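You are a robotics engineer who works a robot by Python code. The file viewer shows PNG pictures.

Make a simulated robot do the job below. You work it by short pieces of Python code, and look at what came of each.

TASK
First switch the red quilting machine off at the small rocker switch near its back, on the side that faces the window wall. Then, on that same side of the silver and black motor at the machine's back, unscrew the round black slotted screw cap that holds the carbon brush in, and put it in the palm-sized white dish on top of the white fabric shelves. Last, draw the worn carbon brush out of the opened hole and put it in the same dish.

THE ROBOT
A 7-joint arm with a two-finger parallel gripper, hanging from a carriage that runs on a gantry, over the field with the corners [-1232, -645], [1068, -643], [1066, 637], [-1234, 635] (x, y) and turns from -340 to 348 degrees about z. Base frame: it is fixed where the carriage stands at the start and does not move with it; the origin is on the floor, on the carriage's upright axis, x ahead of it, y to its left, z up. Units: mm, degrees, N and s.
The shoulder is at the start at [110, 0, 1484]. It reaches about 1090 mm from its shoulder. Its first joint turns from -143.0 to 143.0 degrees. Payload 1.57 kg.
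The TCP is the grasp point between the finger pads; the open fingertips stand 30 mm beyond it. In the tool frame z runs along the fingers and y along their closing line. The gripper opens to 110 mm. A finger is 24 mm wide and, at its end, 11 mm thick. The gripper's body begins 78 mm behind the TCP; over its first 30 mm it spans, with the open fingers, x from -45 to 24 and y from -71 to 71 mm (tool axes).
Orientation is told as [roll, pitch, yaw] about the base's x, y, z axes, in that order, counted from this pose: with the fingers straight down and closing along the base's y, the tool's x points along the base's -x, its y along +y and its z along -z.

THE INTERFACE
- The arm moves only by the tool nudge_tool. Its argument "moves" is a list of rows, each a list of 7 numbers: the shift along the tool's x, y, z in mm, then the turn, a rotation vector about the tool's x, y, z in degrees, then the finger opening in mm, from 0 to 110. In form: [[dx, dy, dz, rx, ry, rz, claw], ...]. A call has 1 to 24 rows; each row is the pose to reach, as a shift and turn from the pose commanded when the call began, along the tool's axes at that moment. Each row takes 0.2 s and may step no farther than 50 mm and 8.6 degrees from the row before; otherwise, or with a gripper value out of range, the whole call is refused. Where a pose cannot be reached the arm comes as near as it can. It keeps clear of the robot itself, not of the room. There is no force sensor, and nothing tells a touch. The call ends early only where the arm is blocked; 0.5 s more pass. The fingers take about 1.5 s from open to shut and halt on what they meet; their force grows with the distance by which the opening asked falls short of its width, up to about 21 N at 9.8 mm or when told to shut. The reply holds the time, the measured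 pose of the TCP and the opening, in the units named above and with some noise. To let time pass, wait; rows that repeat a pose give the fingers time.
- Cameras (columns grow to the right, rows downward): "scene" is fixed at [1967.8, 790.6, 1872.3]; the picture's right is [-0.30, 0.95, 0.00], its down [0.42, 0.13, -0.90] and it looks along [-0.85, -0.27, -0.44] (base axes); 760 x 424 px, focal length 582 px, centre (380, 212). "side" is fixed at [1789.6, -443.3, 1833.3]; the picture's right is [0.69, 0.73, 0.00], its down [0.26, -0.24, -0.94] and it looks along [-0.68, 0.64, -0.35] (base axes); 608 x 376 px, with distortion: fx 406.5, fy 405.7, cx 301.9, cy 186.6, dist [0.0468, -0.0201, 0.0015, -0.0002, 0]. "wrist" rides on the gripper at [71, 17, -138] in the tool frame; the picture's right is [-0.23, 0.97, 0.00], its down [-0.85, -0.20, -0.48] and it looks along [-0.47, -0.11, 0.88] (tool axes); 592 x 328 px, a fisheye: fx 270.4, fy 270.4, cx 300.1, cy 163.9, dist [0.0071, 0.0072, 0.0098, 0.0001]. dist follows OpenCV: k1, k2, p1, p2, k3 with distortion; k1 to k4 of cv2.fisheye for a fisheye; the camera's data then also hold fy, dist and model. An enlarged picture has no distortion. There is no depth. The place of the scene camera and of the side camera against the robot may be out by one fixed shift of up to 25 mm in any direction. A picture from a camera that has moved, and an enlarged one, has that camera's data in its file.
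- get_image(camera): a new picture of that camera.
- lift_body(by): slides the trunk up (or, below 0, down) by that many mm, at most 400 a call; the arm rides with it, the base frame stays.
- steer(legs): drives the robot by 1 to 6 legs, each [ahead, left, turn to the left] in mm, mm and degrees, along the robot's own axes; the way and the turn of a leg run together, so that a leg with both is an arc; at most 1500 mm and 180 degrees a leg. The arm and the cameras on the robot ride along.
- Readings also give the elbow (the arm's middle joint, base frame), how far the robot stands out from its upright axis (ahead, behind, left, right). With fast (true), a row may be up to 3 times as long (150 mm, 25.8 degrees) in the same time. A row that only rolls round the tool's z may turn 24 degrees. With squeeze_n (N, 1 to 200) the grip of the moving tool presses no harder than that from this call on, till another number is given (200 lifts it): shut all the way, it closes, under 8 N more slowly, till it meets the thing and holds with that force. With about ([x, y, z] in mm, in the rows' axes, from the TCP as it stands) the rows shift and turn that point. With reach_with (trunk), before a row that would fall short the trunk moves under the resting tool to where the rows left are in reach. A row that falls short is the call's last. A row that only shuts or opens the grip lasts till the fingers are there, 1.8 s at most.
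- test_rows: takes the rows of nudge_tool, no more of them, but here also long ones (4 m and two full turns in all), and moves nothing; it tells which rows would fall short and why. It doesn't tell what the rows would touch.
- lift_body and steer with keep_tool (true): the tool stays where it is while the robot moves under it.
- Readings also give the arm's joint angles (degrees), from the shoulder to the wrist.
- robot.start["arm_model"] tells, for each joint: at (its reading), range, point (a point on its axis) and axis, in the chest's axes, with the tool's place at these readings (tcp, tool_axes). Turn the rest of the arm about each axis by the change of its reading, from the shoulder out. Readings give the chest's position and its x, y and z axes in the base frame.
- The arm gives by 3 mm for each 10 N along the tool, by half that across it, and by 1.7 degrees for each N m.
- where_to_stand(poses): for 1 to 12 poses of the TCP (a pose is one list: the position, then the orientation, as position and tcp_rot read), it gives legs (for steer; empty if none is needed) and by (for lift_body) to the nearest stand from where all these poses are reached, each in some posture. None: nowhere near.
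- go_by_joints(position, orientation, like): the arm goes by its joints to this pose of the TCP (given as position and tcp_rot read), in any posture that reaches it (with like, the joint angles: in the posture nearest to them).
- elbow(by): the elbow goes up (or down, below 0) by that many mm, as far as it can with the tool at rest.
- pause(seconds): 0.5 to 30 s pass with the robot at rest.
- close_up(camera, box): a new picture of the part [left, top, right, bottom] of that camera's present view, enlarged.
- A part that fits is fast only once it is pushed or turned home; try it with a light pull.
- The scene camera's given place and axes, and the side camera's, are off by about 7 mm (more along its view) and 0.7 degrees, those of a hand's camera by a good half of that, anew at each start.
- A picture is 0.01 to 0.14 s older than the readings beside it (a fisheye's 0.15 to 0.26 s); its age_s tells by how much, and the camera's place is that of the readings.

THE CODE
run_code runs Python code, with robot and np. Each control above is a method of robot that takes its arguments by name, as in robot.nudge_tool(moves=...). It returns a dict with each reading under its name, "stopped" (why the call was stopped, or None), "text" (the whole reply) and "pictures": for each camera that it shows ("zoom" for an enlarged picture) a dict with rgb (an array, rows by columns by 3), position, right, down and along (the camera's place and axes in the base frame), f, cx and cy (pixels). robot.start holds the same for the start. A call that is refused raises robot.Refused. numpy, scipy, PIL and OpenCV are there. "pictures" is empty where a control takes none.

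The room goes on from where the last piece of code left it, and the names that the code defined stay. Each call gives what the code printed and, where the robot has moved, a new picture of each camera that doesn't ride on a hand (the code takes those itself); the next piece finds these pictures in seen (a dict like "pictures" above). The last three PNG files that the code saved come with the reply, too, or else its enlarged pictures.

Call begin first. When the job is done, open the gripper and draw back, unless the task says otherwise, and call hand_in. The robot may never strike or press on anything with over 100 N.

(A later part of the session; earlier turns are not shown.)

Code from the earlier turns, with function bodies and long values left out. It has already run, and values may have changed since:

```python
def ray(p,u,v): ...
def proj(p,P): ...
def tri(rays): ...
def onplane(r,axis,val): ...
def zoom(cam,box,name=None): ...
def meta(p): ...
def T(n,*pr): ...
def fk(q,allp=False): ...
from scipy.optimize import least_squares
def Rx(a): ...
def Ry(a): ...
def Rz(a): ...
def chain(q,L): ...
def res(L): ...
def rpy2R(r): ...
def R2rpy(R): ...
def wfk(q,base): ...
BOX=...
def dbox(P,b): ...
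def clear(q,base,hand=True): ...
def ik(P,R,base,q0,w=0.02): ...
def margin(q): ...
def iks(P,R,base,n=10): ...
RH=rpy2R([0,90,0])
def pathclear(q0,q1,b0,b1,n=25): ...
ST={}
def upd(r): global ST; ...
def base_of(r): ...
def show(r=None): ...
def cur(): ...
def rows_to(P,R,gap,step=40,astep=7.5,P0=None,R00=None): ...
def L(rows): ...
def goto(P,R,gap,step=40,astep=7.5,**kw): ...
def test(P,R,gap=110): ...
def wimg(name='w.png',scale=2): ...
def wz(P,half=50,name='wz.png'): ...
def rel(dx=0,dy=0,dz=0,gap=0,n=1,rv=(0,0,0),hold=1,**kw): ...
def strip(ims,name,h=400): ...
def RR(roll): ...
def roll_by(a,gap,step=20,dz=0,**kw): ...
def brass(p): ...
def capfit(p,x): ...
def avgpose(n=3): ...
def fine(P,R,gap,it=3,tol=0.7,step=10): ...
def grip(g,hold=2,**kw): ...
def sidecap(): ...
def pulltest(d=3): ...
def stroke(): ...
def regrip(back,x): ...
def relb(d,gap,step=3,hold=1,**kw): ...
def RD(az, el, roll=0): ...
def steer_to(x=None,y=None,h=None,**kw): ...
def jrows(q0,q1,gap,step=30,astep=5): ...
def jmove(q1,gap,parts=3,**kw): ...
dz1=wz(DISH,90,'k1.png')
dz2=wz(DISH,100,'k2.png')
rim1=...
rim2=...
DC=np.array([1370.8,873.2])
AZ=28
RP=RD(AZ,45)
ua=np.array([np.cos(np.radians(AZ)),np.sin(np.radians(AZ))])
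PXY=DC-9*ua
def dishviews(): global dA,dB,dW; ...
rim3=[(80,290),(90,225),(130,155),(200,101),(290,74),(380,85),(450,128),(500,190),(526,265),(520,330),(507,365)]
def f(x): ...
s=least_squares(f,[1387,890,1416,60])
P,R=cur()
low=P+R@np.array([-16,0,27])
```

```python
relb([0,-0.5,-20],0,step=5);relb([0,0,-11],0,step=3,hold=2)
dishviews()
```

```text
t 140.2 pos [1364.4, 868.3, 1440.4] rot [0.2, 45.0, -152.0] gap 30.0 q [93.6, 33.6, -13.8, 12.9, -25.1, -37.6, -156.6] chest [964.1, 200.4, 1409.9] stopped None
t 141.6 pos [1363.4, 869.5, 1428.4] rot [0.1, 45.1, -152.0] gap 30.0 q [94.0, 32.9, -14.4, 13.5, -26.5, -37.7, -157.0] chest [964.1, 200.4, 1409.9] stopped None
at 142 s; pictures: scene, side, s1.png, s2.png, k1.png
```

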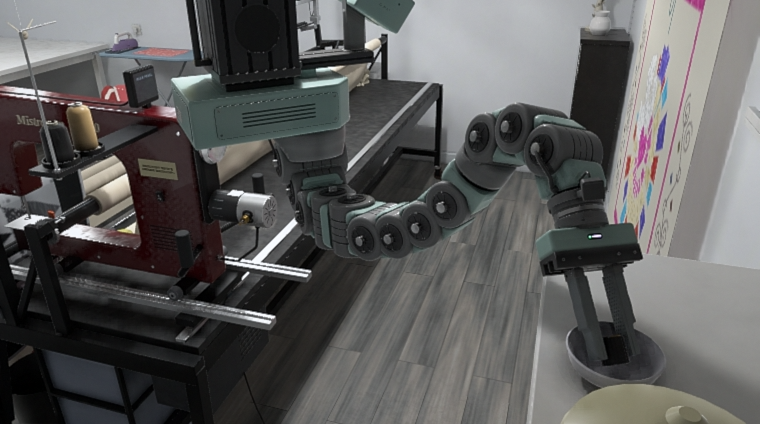

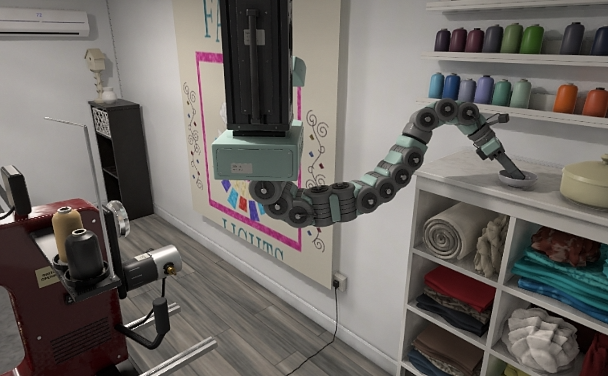

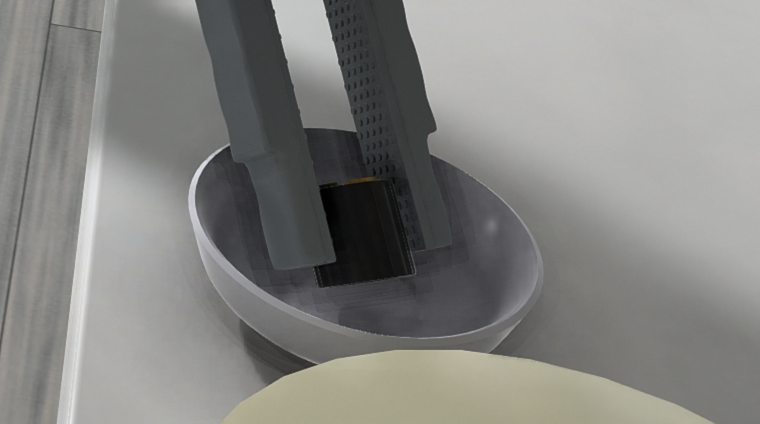

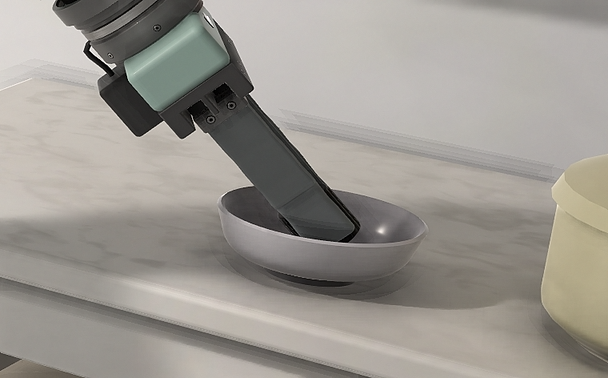

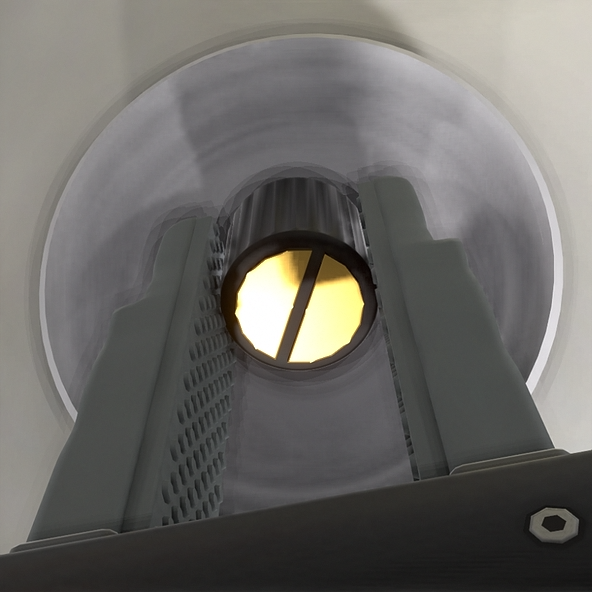

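```python
relb([0,0,-5],0,step=2,hold=2)
e0=zoom('scene',[540,285,700,405])
for g in (33,37,41): grip(g,3)
upd(robot.pause(seconds=1))
dishviews();strip([e0,dA],'s1.png',424)
```

```text
t 142.7 pos [1361.3, 870.4, 1425.6] rot [-0.1, 45.3, -152.0] gap 30.0 q [99.4, 32.5, -18.3, 13.4, -27.5, -37.3, -154.8] chest [964.8, 199.9, 1419.4] stopped None
t 144.2 pos [1361.8, 868.4, 1423.5] rot [-0.1, 44.9, -152.2] gap 33.1 q [99.3, 32.5, -18.0, 13.4, -26.9, -37.4, -154.8] chest [964.8, 199.7, 1419.3] stopped None
t 144.9 pos [1361.9, 868.8, 1423.6] rot [-0.1, 44.9, -152.2] gap 37.0 q [99.2, 32.6, -18.0, 13.3, -26.9, -37.4, -154.7] chest [964.8, 199.7, 1419.4] stopped None
t 145.7 pos [1361.9, 868.7, 1423.5] rot [-0.1, 44.9, -152.2] gap 41.2 q [99.2, 32.6, -18.0, 13.3, -26.9, -37.4, -154.7] chest [964.8, 199.7, 1419.4] stopped None
at 147 s; pictures: scene, side, s2.png, k1.png, s1.png
```

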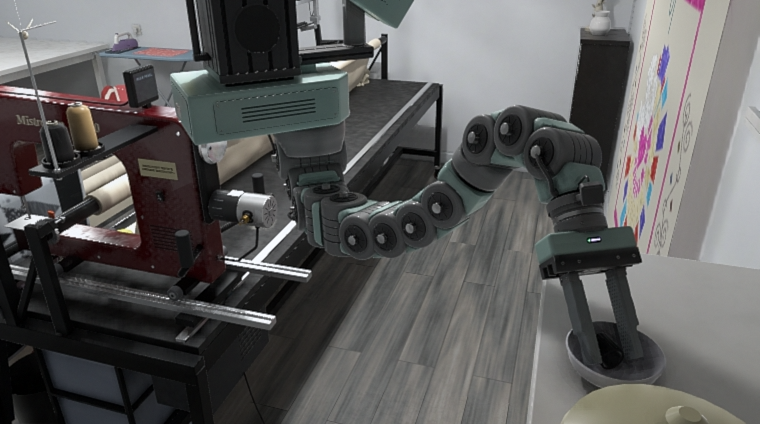

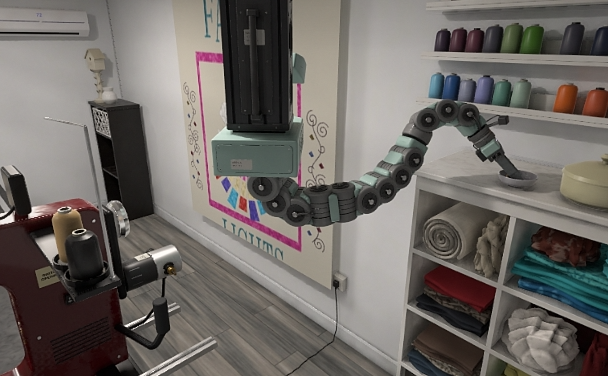

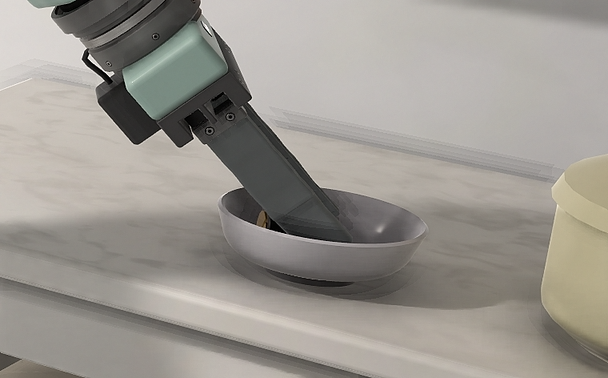

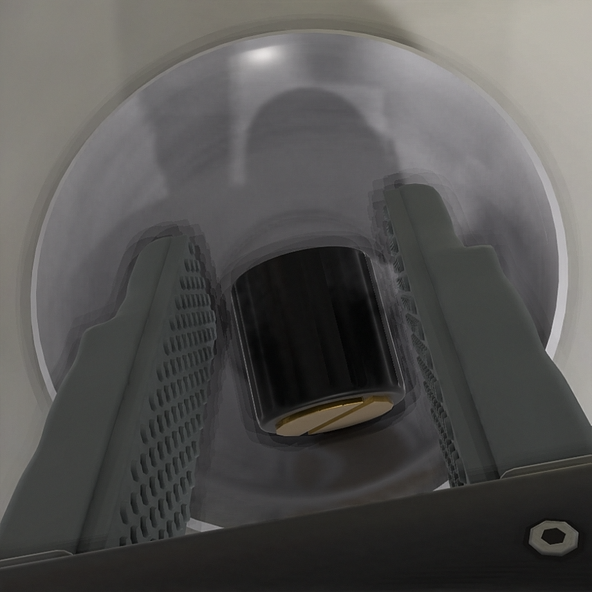

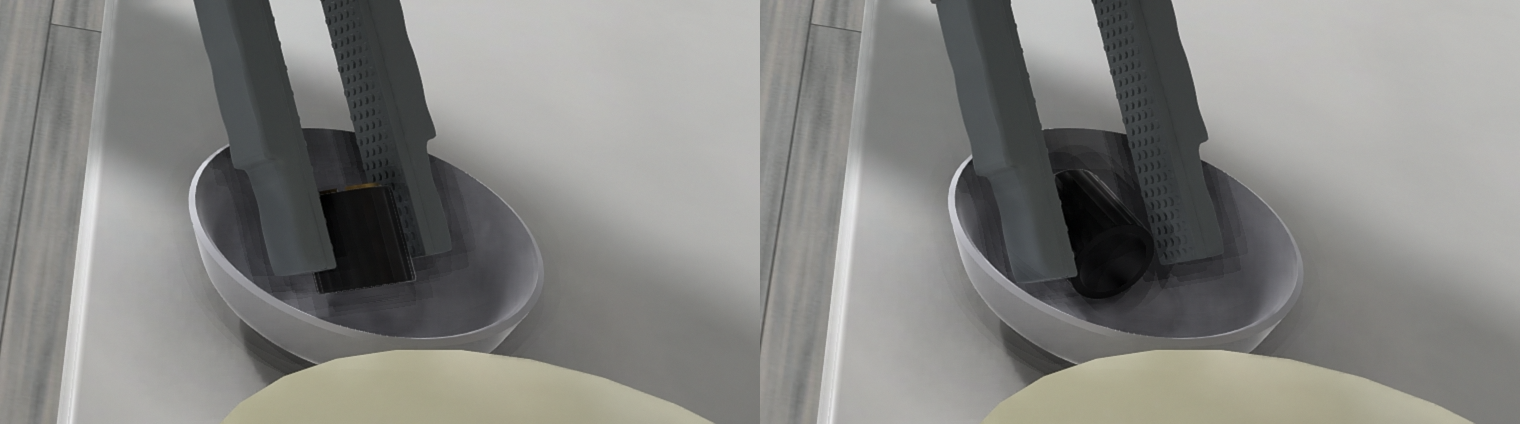

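```python
relb([0,0,45],41,step=6)
goto(np.r_[PXY,1505],RD(AZ,38),41,step=10,astep=3)
dishviews()
```

```text
t 148.8 pos [1362.5, 869.4, 1468.8] rot [-0.1, 44.9, -152.2] gap 41.2 q [96.7, 35.6, -14.8, 11.1, -20.6, -37.2, -153.4] chest [964.9, 199.7, 1419.4] stopped None
t 150.0 pos [1360.8, 868.2, 1504.3] rot [0.0, 52.0, -152.1] gap 41.2 q [98.8, 35.3, -17.3, 12.3, -25.9, -36.5, -154.3] chest [964.8, 199.7, 1419.3] stopped None
at 150 s; pictures: scene, side, s1.png, s2.png, k1.png
```

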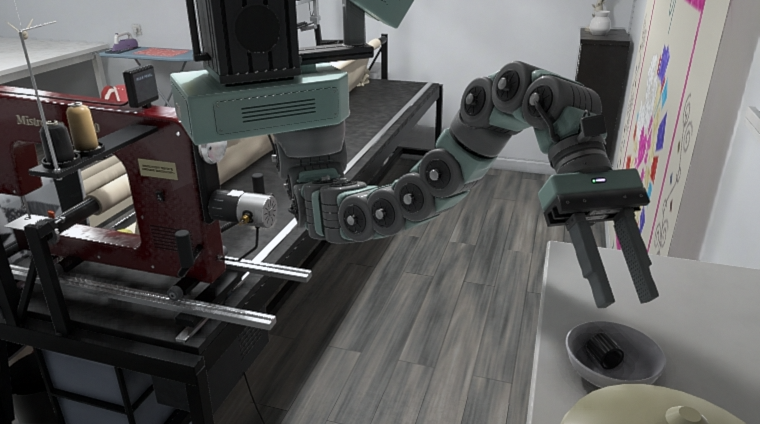

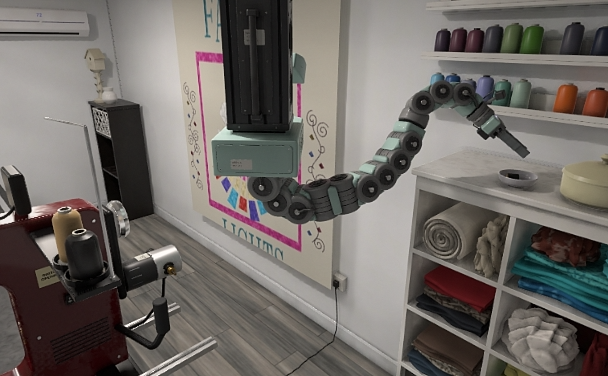

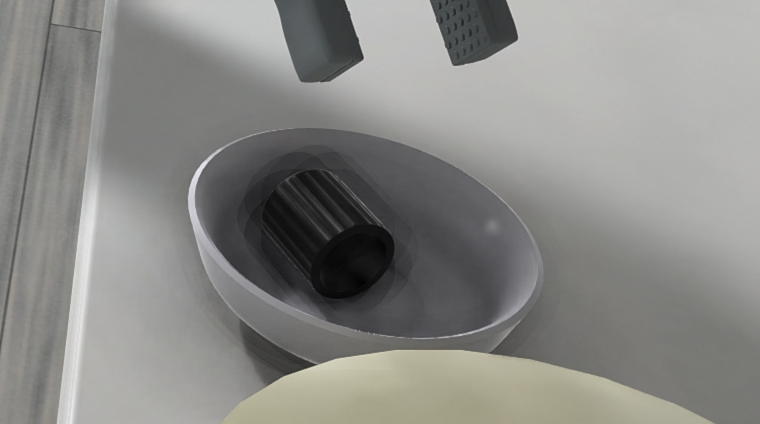

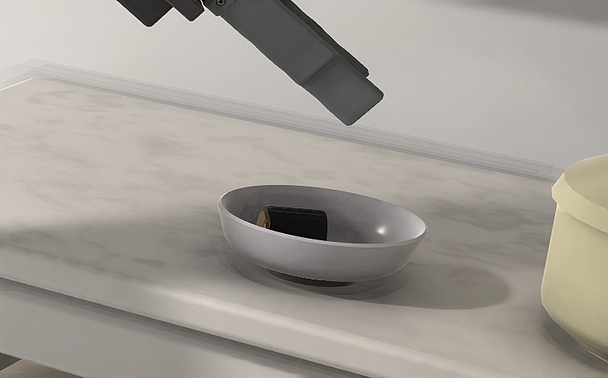

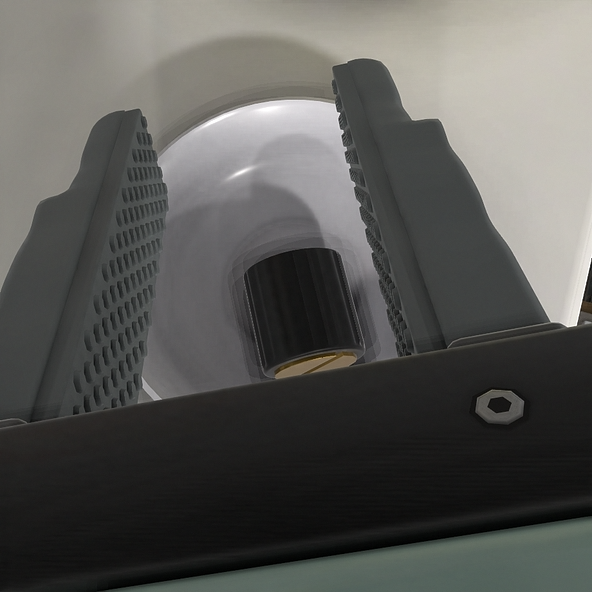

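```python
q=np.array(ST['joint angles']);b_=base_of(ST)
print(pathclear(q,q,b_,[800,200,b_[2],b_[3]]),pathclear(q,q,[800,200,b_[2],b_[3]],[800,200,b_[2],97]))
steer_to(800,200,None);steer_to(h=97);steer_to(950,230,None)
qU=np.array([78.8,7.5,0.6,28.5,-97.8,-32.9,-137.])
jmove(qU,41,4)
```

```text
(73, 'pot', np.float64(0.0)) (82, 'pot', np.float64(0.46))
t 151.6 pos [1199.6, 870.3, 1505.6] rot [0.0, 51.9, -152.1] gap 41.2 q [98.9, 35.3, -17.3, 12.3, -26.0, -36.4, -154.4] chest [800.8, 201.4, 1420.0] stopped None
[802.4, 200.7, 134.0] [335.0, 140.0, 100.0, 789.0]
t 153.8 pos [1518.8, 502.0, 1503.6] rot [-0.2, 52.1, 171.3] gap 41.2 q [98.9, 35.3, -17.3, 12.3, -25.9, -36.4, -154.4] chest [801.1, 201.4, 1420.0] stopped None
[798.0, 199.5, 97.8] [335.0, 140.0, 100.0, 789.0]
t 155.4 pos [1667.0, 530.4, 1504.7] rot [-0.2, 52.1, 171.3] gap 41.2 q [98.9, 35.3, -17.3, 12.3, -25.9, -36.4, -154.4] chest [950.2, 229.3, 1419.9] stopped None
[950.7, 229.7, 97.6] [335.0, 140.0, 100.0, 789.0]
t 157.1 pos [1691.8, 412.6, 1396.6] rot [-8.7, 51.9, 144.1] gap 41.2 q [99.4, 28.7, -16.8, 15.8, -45.4, -35.5, -148.4] chest [949.5, 229.5, 1420.2] stopped None
   wanted [  93.9   28.4  -12.8   16.4  -43.9  -35.5 -150. ] (175, 'pot', np.float64(0.0))
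t 159.6 pos [1644.4, 285.9, 1276.0] rot [-7.2, 54.5, 122.6] gap 41.2 q [91.7, 21.6, -10.2, 20.1, -62.2, -34.7, -144.6] chest [949.5, 229.5, 1420.2] stopped None
   wanted [  92.5   21.6  -11.    20.   -62.9  -34.6 -144.6] (233, 'pot', np.float64(0.0))
t 161.2 pos [1525.5, 187.4, 1214.4] rot [0.7, 68.0, 110.5] gap 41.2 q [83.7, 14.5, -2.8, 24.5, -77.2, -34.3, -140.6] chest [949.5, 229.5, 1420.2] stopped None
   wanted [  85.2   14.6   -4.8   24.3  -80.   -33.8 -140.8] (256, 'shelf', np.float64(0.0))
t 162.8 pos [1380.3, 151.2, 1238.5] rot [123.9, 89.7, -139.4] gap 41.2 q [78.6, 7.6, 0.2, 28.4, -98.7, -32.8, -137.4] chest [949.5, 229.5, 1420.0] stopped None
   wanted [  78.8    7.5    0.6   28.5  -97.8  -32.9 -137. ] (265, 'table', np.float64(1.0))
at 163 s; pictures: scene, side
```

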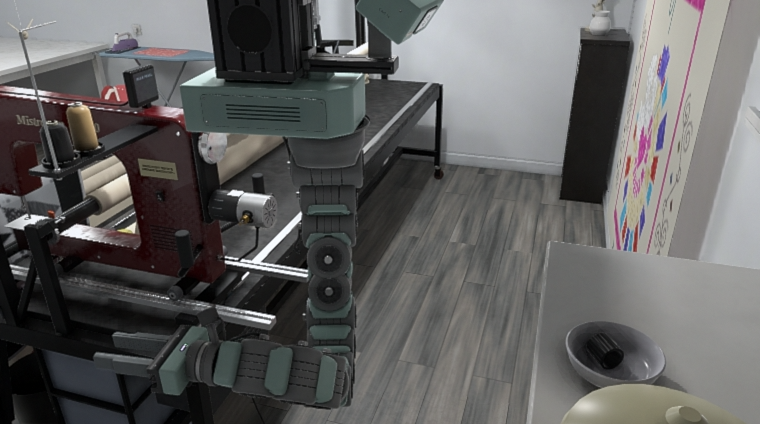

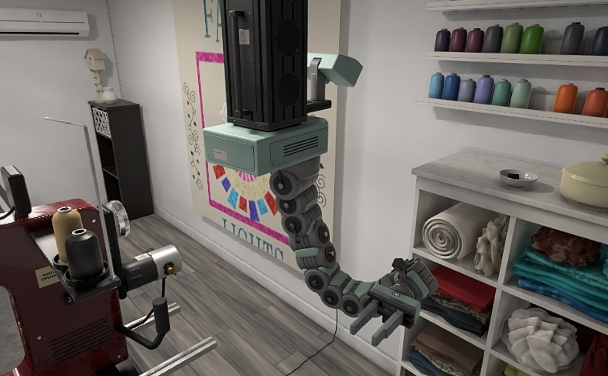

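```python
q=np.array(ST['joint angles']);b_=base_of(ST);z=b_[2]
print(pathclear(q,q,b_,[b_[0],b_[1],z,60]),pathclear(q,q,[b_[0],b_[1],z,60],[1000,480,z,60]),pathclear(q,q,[1000,480,z,60],[1000,480,z,0]))
steer_to(h=60);steer_to(1000,480,None);steer_to(h=0)
upd(robot.lift_body(by=-22));show()
goto([880,30,1170],RH,40,step=20)
goto([850,6,1150],RH,40,step=15)
BR=np.array([780,6,1150.])
b1=wz(BR,35,'k1.png');Pb1=cur()
roll_by(90,40,step=15);upd(robot.pause(seconds=.5))
b2=wz(BR,35,'k2.png');Pb2=cur()
roll_by(90,40,step=15);upd(robot.pause(seconds=.5))
b3=wz(BR,35,'k3.png');Pb3=cur()
```

```text
(170, 'table', np.float64(1.0)) (162, 'shelf', np.float64(1.0)) (59, 'motor', np.float64(1.0))
t 164.8 pos [1240.6, -99.0, 1239.8] rot [141.2, 89.6, -160.1] gap 41.2 q [78.6, 7.6, 0.3, 28.3, -98.7, -32.9, -137.1] chest [949.0, 229.6, 1419.8] stopped None
[947.1, 228.5, 59.5] [335.0, 166.0, 100.0, 488.0]
t 166.8 pos [1287.3, 149.8, 1239.1] rot [139.7, 89.6, -162.0] gap 41.2 q [78.6, 7.6, 0.3, 28.3, -98.7, -32.9, -137.1] chest [997.8, 478.1, 1418.7] stopped None
[1001.5, 478.5, 59.6] [335.0, 165.0, 100.0, 488.0]
t 169.9 pos [860.5, 62.8, 1238.5] rot [139.3, 89.6, 138.0] gap 41.2 q [78.6, 7.6, 0.3, 28.3, -98.7, -32.9, -137.1] chest [997.8, 477.9, 1418.7] stopped None
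[997.7, 475.4, -0.3] [335.0, 165.0, 100.0, 488.0]
t 170.6 pos [861.2, 62.4, 1216.5] rot [138.0, 89.7, 136.6] gap 41.2 q [78.6, 7.6, 0.3, 28.3, -98.7, -32.9, -137.1] chest [998.8, 478.8, 1396.6] stopped None
t 172.7 pos [881.8, 28.4, 1174.1] rot [168.1, 89.9, 168.0] gap 39.9 q [76.4, 7.9, 0.3, 25.5, -97.3, -33.6, -126.5] chest [998.4, 478.7, 1397.9] stopped None
!! clock: 172.7
position: [881.8, 28.4, 1174.1]
tcp_rot: [168.1, 89.9, 168.0]
finger_gap: 39.9
joint angles: [76.4, 7.9, 0.3, 25.5, -97.3, -33.6, -126.5]
elbow: [1168.3, 202.2, 1045.3]
joints allow a turn about the tool's z of: [290.0, -40.0]
trunk travel left (down, up): [-575.0, 20.0]
robot x, y, heading: [997.7, 475.4, -0.3]
stands out: [335.0, 145.0, 100.0, 517.0]
chest position: [998.4, 478.7, 1397.9]
chest axes: [[1.0, -0.0059, 0.0], [0.0059, 1.0, -0.0001], [0.0, 0.0001, 1.0]]
t 174.0 pos [850.1, 4.4, 1148.1] rot [44.1, 89.8, 44.0] gap 39.9 q [80.8, 8.4, 0.7, 23.8, -93.0, -32.6, -120.6] chest [998.4, 478.7, 1397.9] stopped None
t 175.8 pos [848.2, 7.5, 1148.5] rot [-90.0, 0.0, -89.9] gap 39.9 q [79.4, 8.2, 2.1, 23.9, -91.0, -33.0, -30.7] chest [997.9, 478.6, 1397.8] stopped None
t 178.1 pos [848.2, 7.6, 1148.8] rot [115.1, -89.7, 64.7] gap 39.9 q [79.8, 8.3, 1.7, 23.9, -91.8, -32.9, 59.4] chest [998.6, 477.7, 1395.5] stopped None
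at 179 s; pictures: scene, side, k1.png, k2.png, k3.png
```

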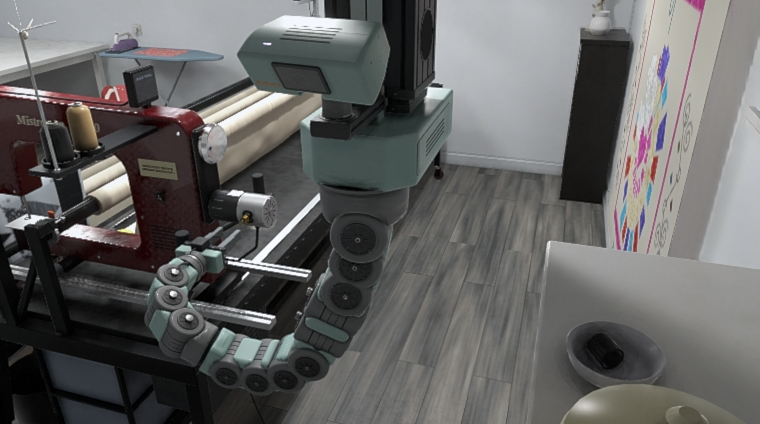

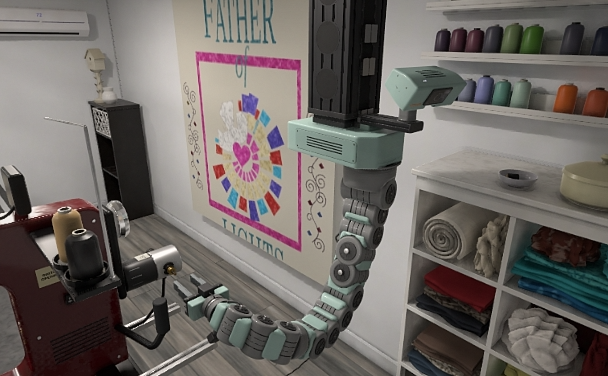

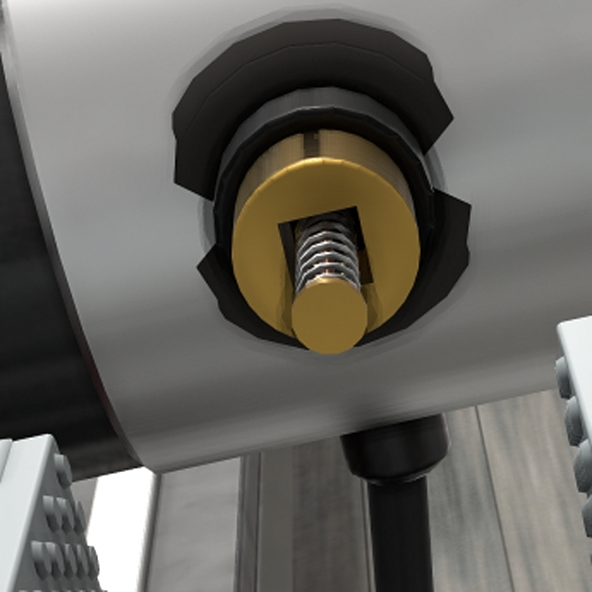

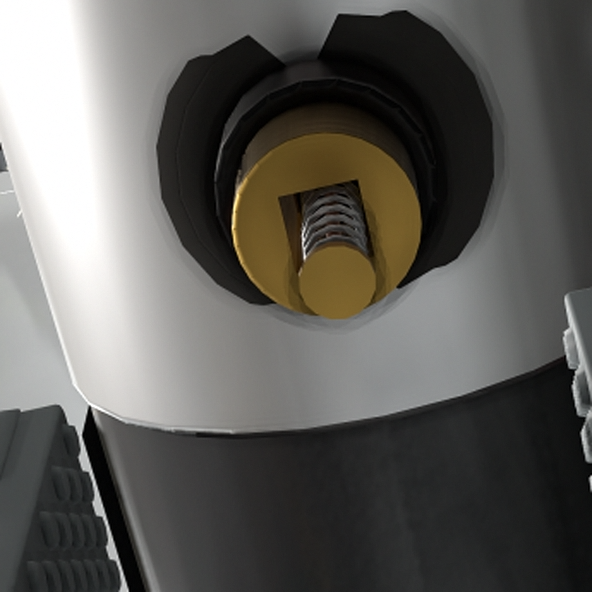

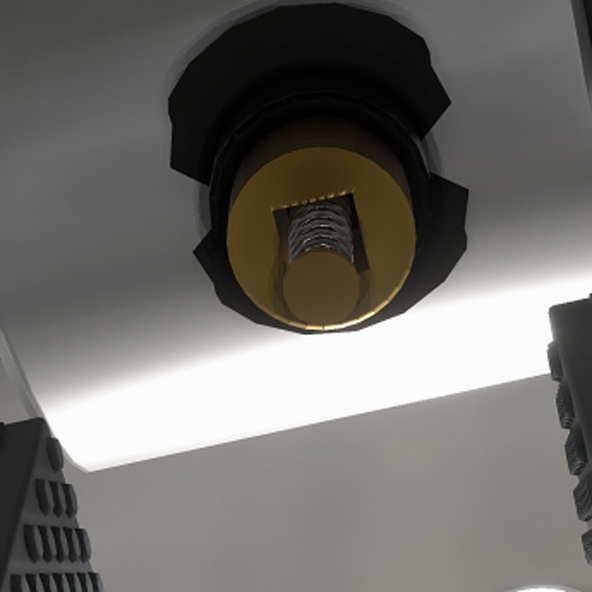

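```python
D_=T('disc',(b1,329,316),(b2,337,282),(b3,321,287))
T('disc 0/180',(b1,329,316),(b3,321,287))
F_=T('face',(b1,326,250),(b2,326,226),(b3,321,239))
T('face 0/180',(b1,326,250),(b3,321,239))
print(onplane(ray(b1,291,320),0,D_[0]),onplane(ray(b1,367,312),0,D_[0]))
print(onplane(ray(b1,277,224),0,F_[0]),onplane(ray(b1,356,206),0,F_[0]),onplane(ray(b1,373,282),0,F_[0]))
print(onplane(ray(b1,232,255),0,F_[0]),onplane(ray(b1,420,245),0,F_[0]))
for p in (b1,b2,b3): print(onplane(ray(p,*{id(b1):(329,316),id(b2):(337,282),id(b3):(321,287)}[id(p)]),0,D_[0]))
sB=zoom('side',[155,255,190,280],'s1.png');sA=zoom('scene',[230,205,260,228],'s2.png')
```

```text
disc [ 778.88    6.29 1147.68] [2.03, 1.64, 3.05]
disc 0/180 [ 780.18    6.05 1148.53] [2.41, 2.41]
face [ 760.84    6.37 1148.64] [2.02, 1.65, 3.08]
face 0/180 [ 762.29    6.11 1149.47] [2.42, 2.42]
[ 778.88    4.55 1148.05] [ 778.88   12.09 1147.16]
[ 760.84    3.97 1152.46] [ 760.84   12.52 1152.49] [ 760.84   12.52 1143.96]
[ 760.84   -1.47 1150.24] [ 760.84   18.24 1146.83]
[ 778.88    8.32 1147.6 ]
[ 778.88    6.9  1146.12]
[ 778.88    3.77 1149.45]
at 179 s; pictures: s1.png, s2.png
```

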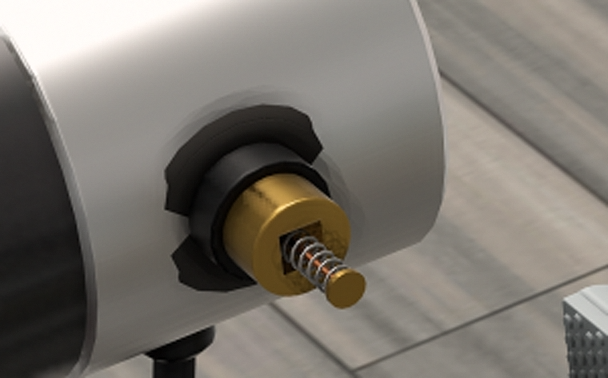

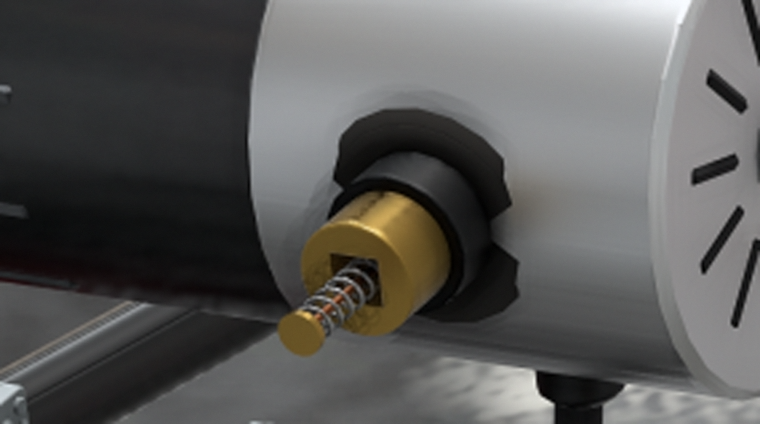

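```python
roll_by(-180,22,step=15)
fine([822,6.1,1149],RH,22,it=2)
rel(dz=24,gap=22,n=4)
fine([796,6.1,1149],RH,22,it=2)
b4=wz([772,6,1149],40,'k1.png');sB=zoom('side',[150,250,205,290],'s1.png');sA=zoom('scene',[220,198,270,234],'s2.png')
```

```text
t 181.5 pos [848.7, 6.5, 1149.2] rot [150.2, 90.0, 150.2] gap 22.4 q [80.8, 8.3, 0.8, 23.8, -93.1, -32.6, -120.5] chest [999.2, 478.3, 1396.7] stopped None
t 184.6 pos [822.3, 5.8, 1148.5] rot [159.4, 89.8, 159.4] gap 22.4 q [85.0, 8.3, 0.0, 23.8, -92.5, -31.3, -120.3] chest [998.0, 479.0, 1398.8] stopped None
t 185.7 pos [796.9, 6.5, 1149.7] rot [163.3, 89.8, 163.2] gap 22.4 q [87.6, 8.3, 0.6, 23.8, -90.1, -30.6, -120.4] chest [998.0, 479.1, 1398.8] stopped None
t 188.7 pos [797.1, 5.9, 1149.5] rot [29.6, 89.7, 29.7] gap 22.4 q [87.8, 8.4, 0.5, 23.9, -89.7, -30.6, -121.1] chest [998.0, 479.0, 1398.9] stopped None
at 189 s; pictures: scene, side, k1.png, s1.png, s2.png
```

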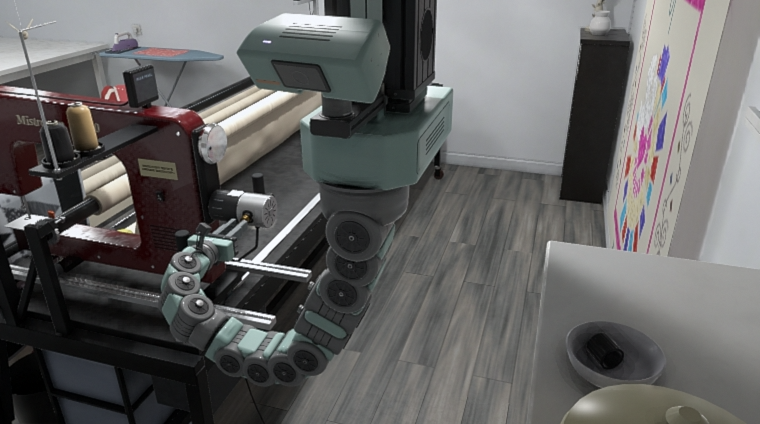

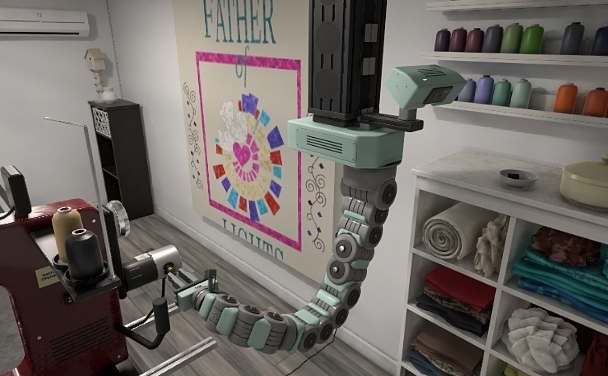

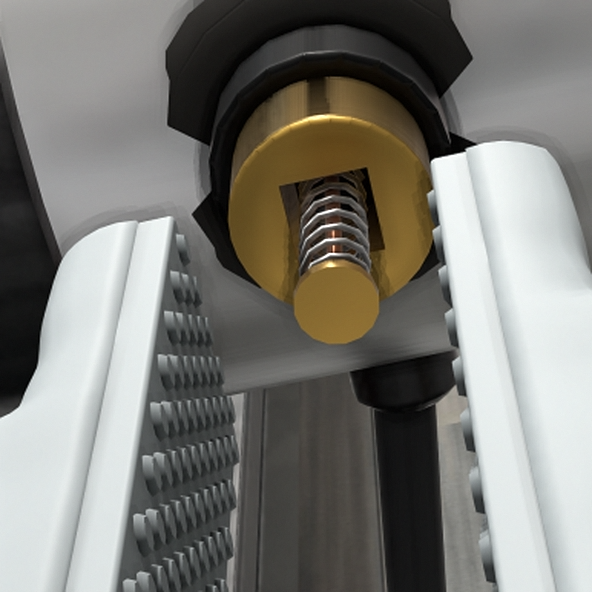

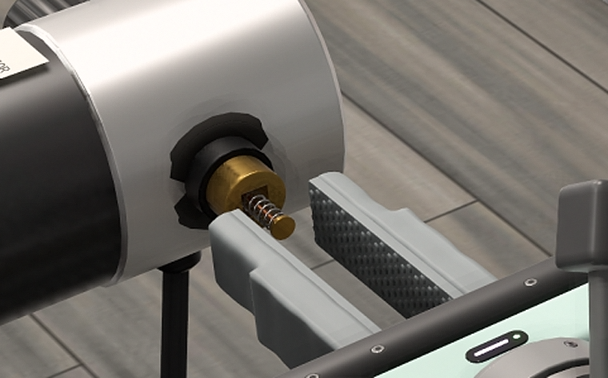

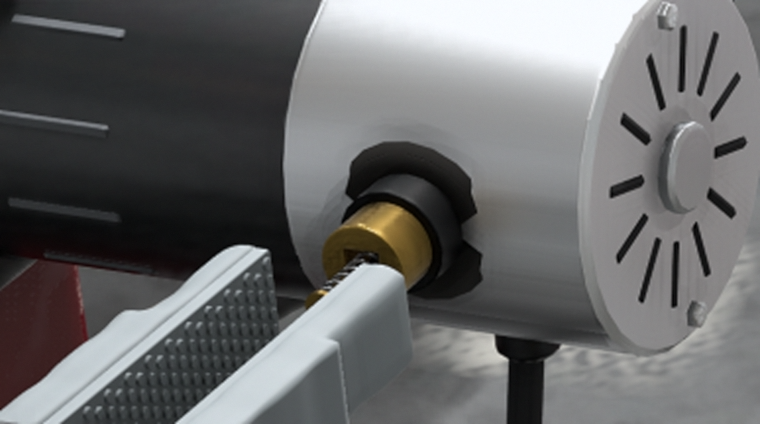

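```python
x0=cur()[0][0]-30
l=onplane(ray(b4,173,216),0,x0);r_=onplane(ray(b4,431,159),0,x0);dd=onplane(ray(b4,337,303),0,778);ff=onplane(ray(b4,332,217),0,760)
print(l,r_,(l+r_)/2,dd,ff)
```

```text
[ 767.1    -4.16 1158.02] [ 767.1    19.93 1158.14] [ 767.1     7.88 1158.08] [ 778.      9.5  1151.06] [ 760.      9.47 1151.8 ]
at 189 s; pictures: none, as the robot has not moved
```

```python
relb([-2,1.5,0.8],14,hold=4)
b4=wz([772,6,1149],40,'k1.png')
```

```text
t 189.8 pos [795.2, 9.0, 1150.3] rot [-8.2, 89.5, -8.1] gap 14.1 q [87.9, 8.3, 0.5, 24.1, -89.5, -30.6, -121.5] chest [998.0, 479.0, 1398.8] stopped None
at 190 s; pictures: scene, side, k1.png
```

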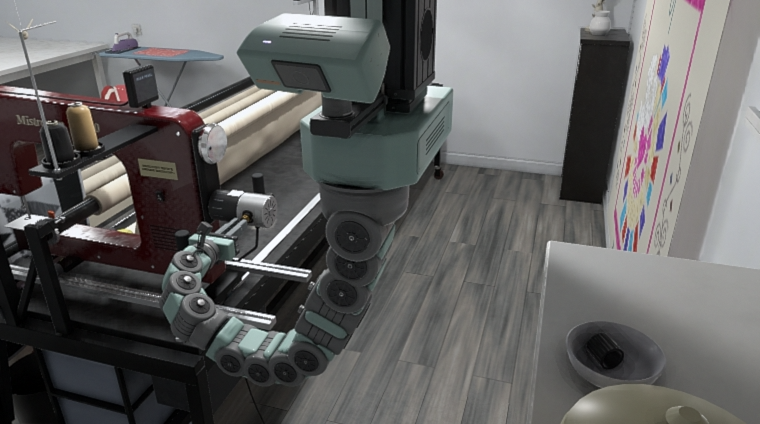

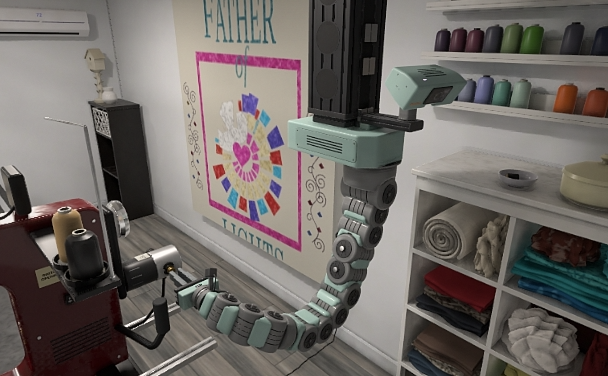

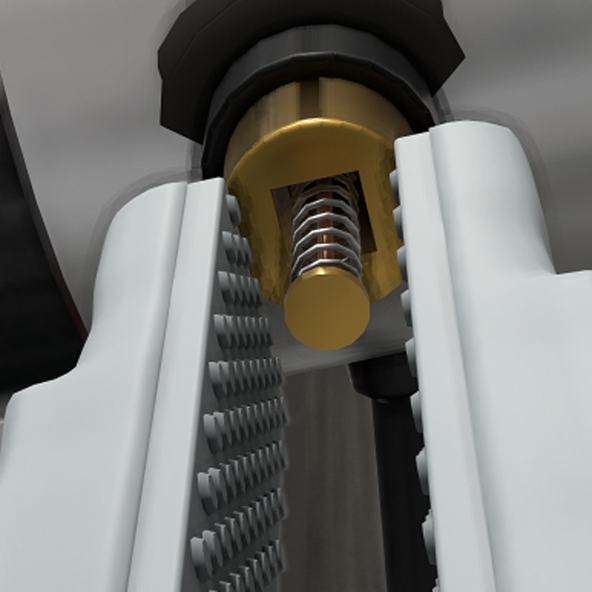

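```python
x0=cur()[0][0]-30
l=onplane(ray(b4,223,178),0,x0);r_=onplane(ray(b4,395,139),0,x0);dd=onplane(ray(b4,327,310),0,778);ff=onplane(ray(b4,324,220),0,760)
print(l,r_,(l+r_)/2,dd,ff)
if abs(((l+r_)/2-dd)[1])<0.9:
    grip(0,5,squeeze_n=10)
    b5=wz([772,6,1149],40,'k1.png');sB=zoom('side',[150,250,205,290],'s1.png')
```

```text
[ 765.2     1.53 1159.87] [ 765.2    17.77 1159.94] [ 765.2     9.65 1159.9 ] [ 778.      9.12 1150.57] [ 760.      9.17 1151.45]
t 191.6 pos [795.2, 8.9, 1150.2] rot [-8.3, 89.5, -8.1] gap 6.5 q [87.9, 8.3, 0.5, 24.1, -89.5, -30.6, -121.5] chest [998.0, 479.0, 1398.8] stopped None
at 192 s; pictures: scene, side, k1.png, s1.png
```

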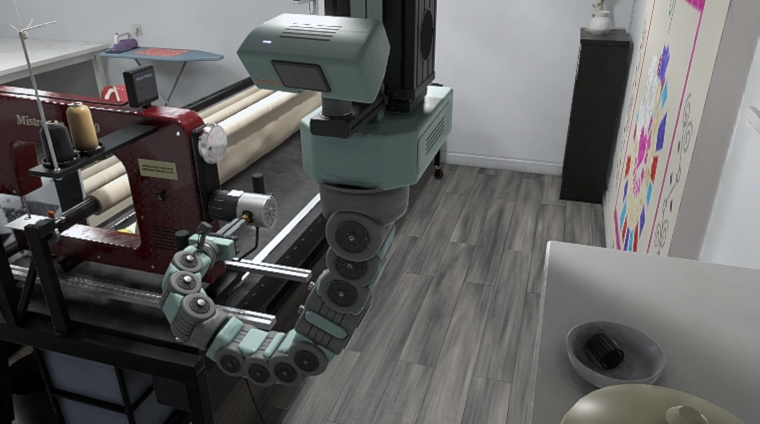

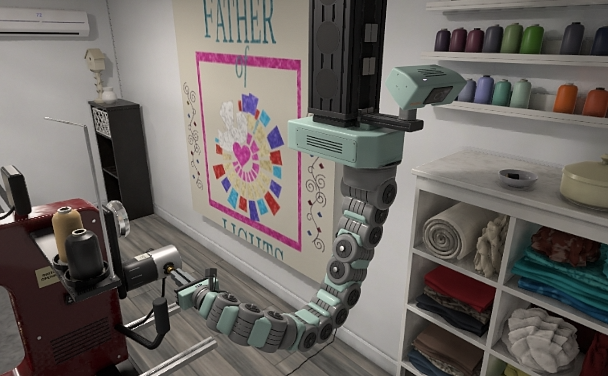

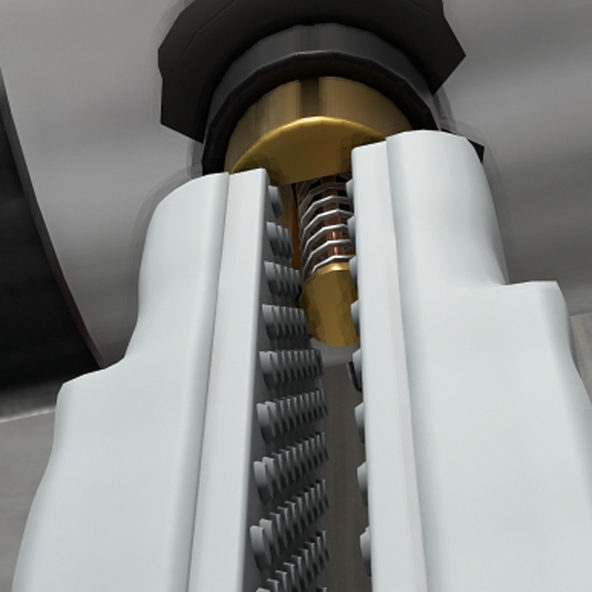

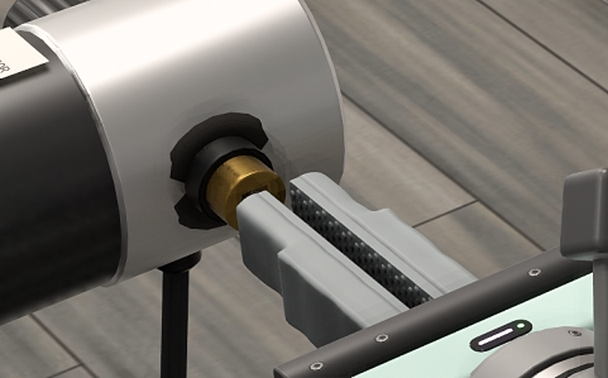

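```python
A=[];B=[]
for d in (7,8):
    relb([d,0,0],0,step=1.5)
    P,R=cur();A.append(wz(P+R@np.array([0,0,25.]),40,None));B.append(zoom('side',[155,255,200,288]))
strip(A,'k1.png',592);strip(B,'s1.png',378)
```

```text
t 192.9 pos [801.3, 7.7, 1151.3] rot [-9.7, 89.4, -9.5] gap 6.5 q [87.0, 8.2, 0.5, 24.2, -89.8, -30.8, -121.6] chest [998.0, 478.9, 1398.8] stopped None
t 194.7 pos [811.2, 7.2, 1150.7] rot [-7.4, 89.5, -7.3] gap 6.5 q [85.8, 8.3, 0.6, 24.2, -90.3, -31.2, -121.5] chest [998.0, 479.0, 1398.8] stopped None
at 195 s; pictures: scene, side, k1.png, s1.png
```

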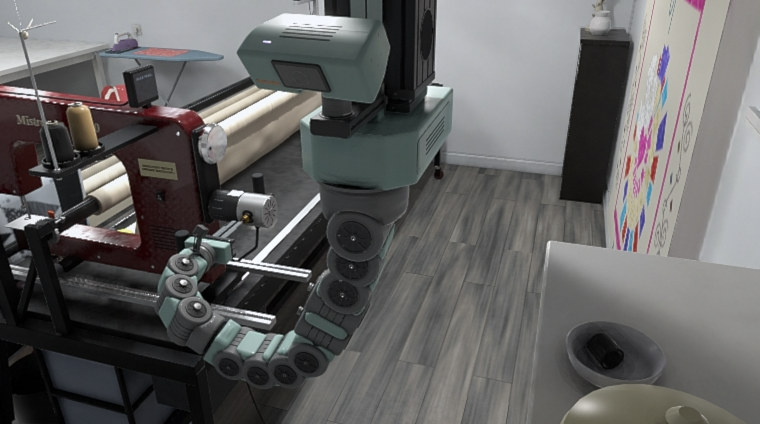

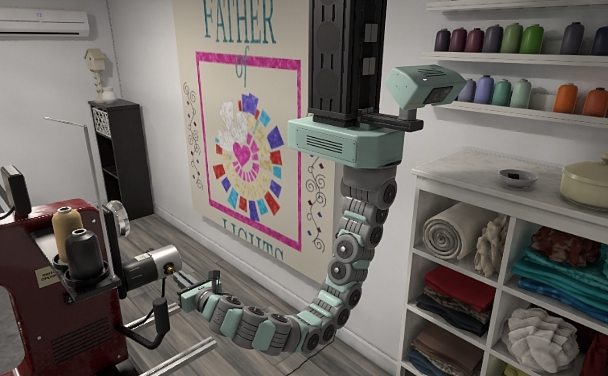

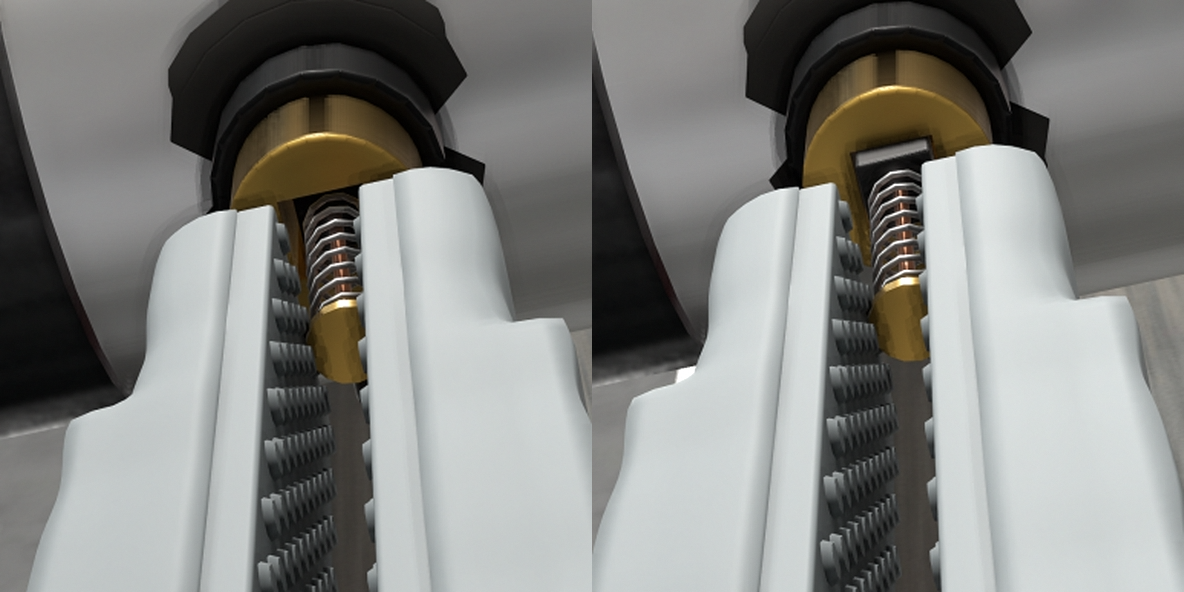

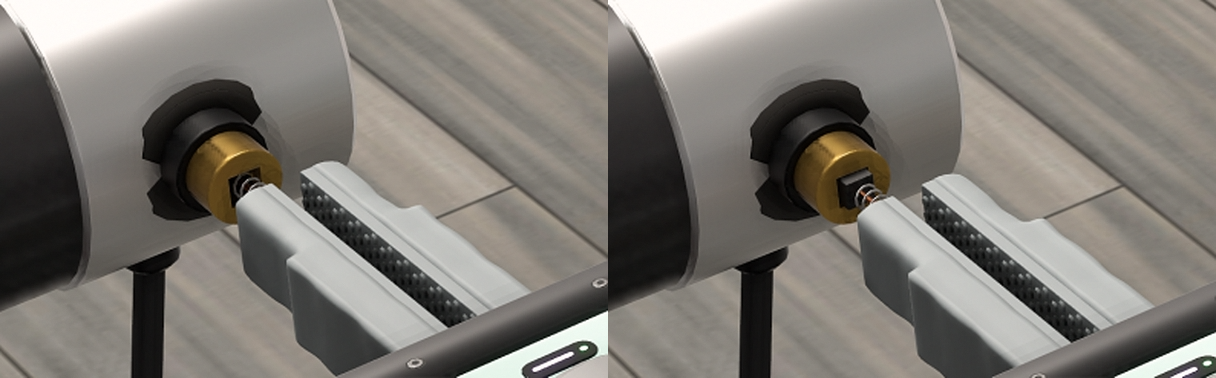

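```python
A=[];B=[]
for d in (10,12,18):
    relb([d,0,0],0,step=2)
    P,R=cur();A.append(wz(P+R@np.array([0,0,35.]),40,None));B.append(zoom('side',[155,255,205,292]))
strip(A,'k1.png',500);strip(B,'s1.png',340)
```

```text
t 196.3 pos [820.5, 8.6, 1150.5] rot [-6.5, 89.6, -6.5] gap 6.5 q [84.5, 8.3, 0.7, 24.1, -90.9, -31.6, -121.3] chest [998.0, 479.0, 1398.8] stopped None
t 197.8 pos [832.2, 8.2, 1151.5] rot [-6.1, 89.5, -6.1] gap 6.5 q [82.8, 8.3, 0.8, 24.1, -91.6, -32.1, -121.2] chest [998.0, 479.1, 1398.8] stopped None
t 200.1 pos [850.5, 8.9, 1151.7] rot [-13.4, 89.4, -13.4] gap 6.5 q [81.4, 8.4, -0.2, 24.0, -94.3, -32.4, -121.6] chest [998.5, 479.7, 1395.3] stopped None
at 200 s; pictures: scene, side, k1.png, s1.png
```

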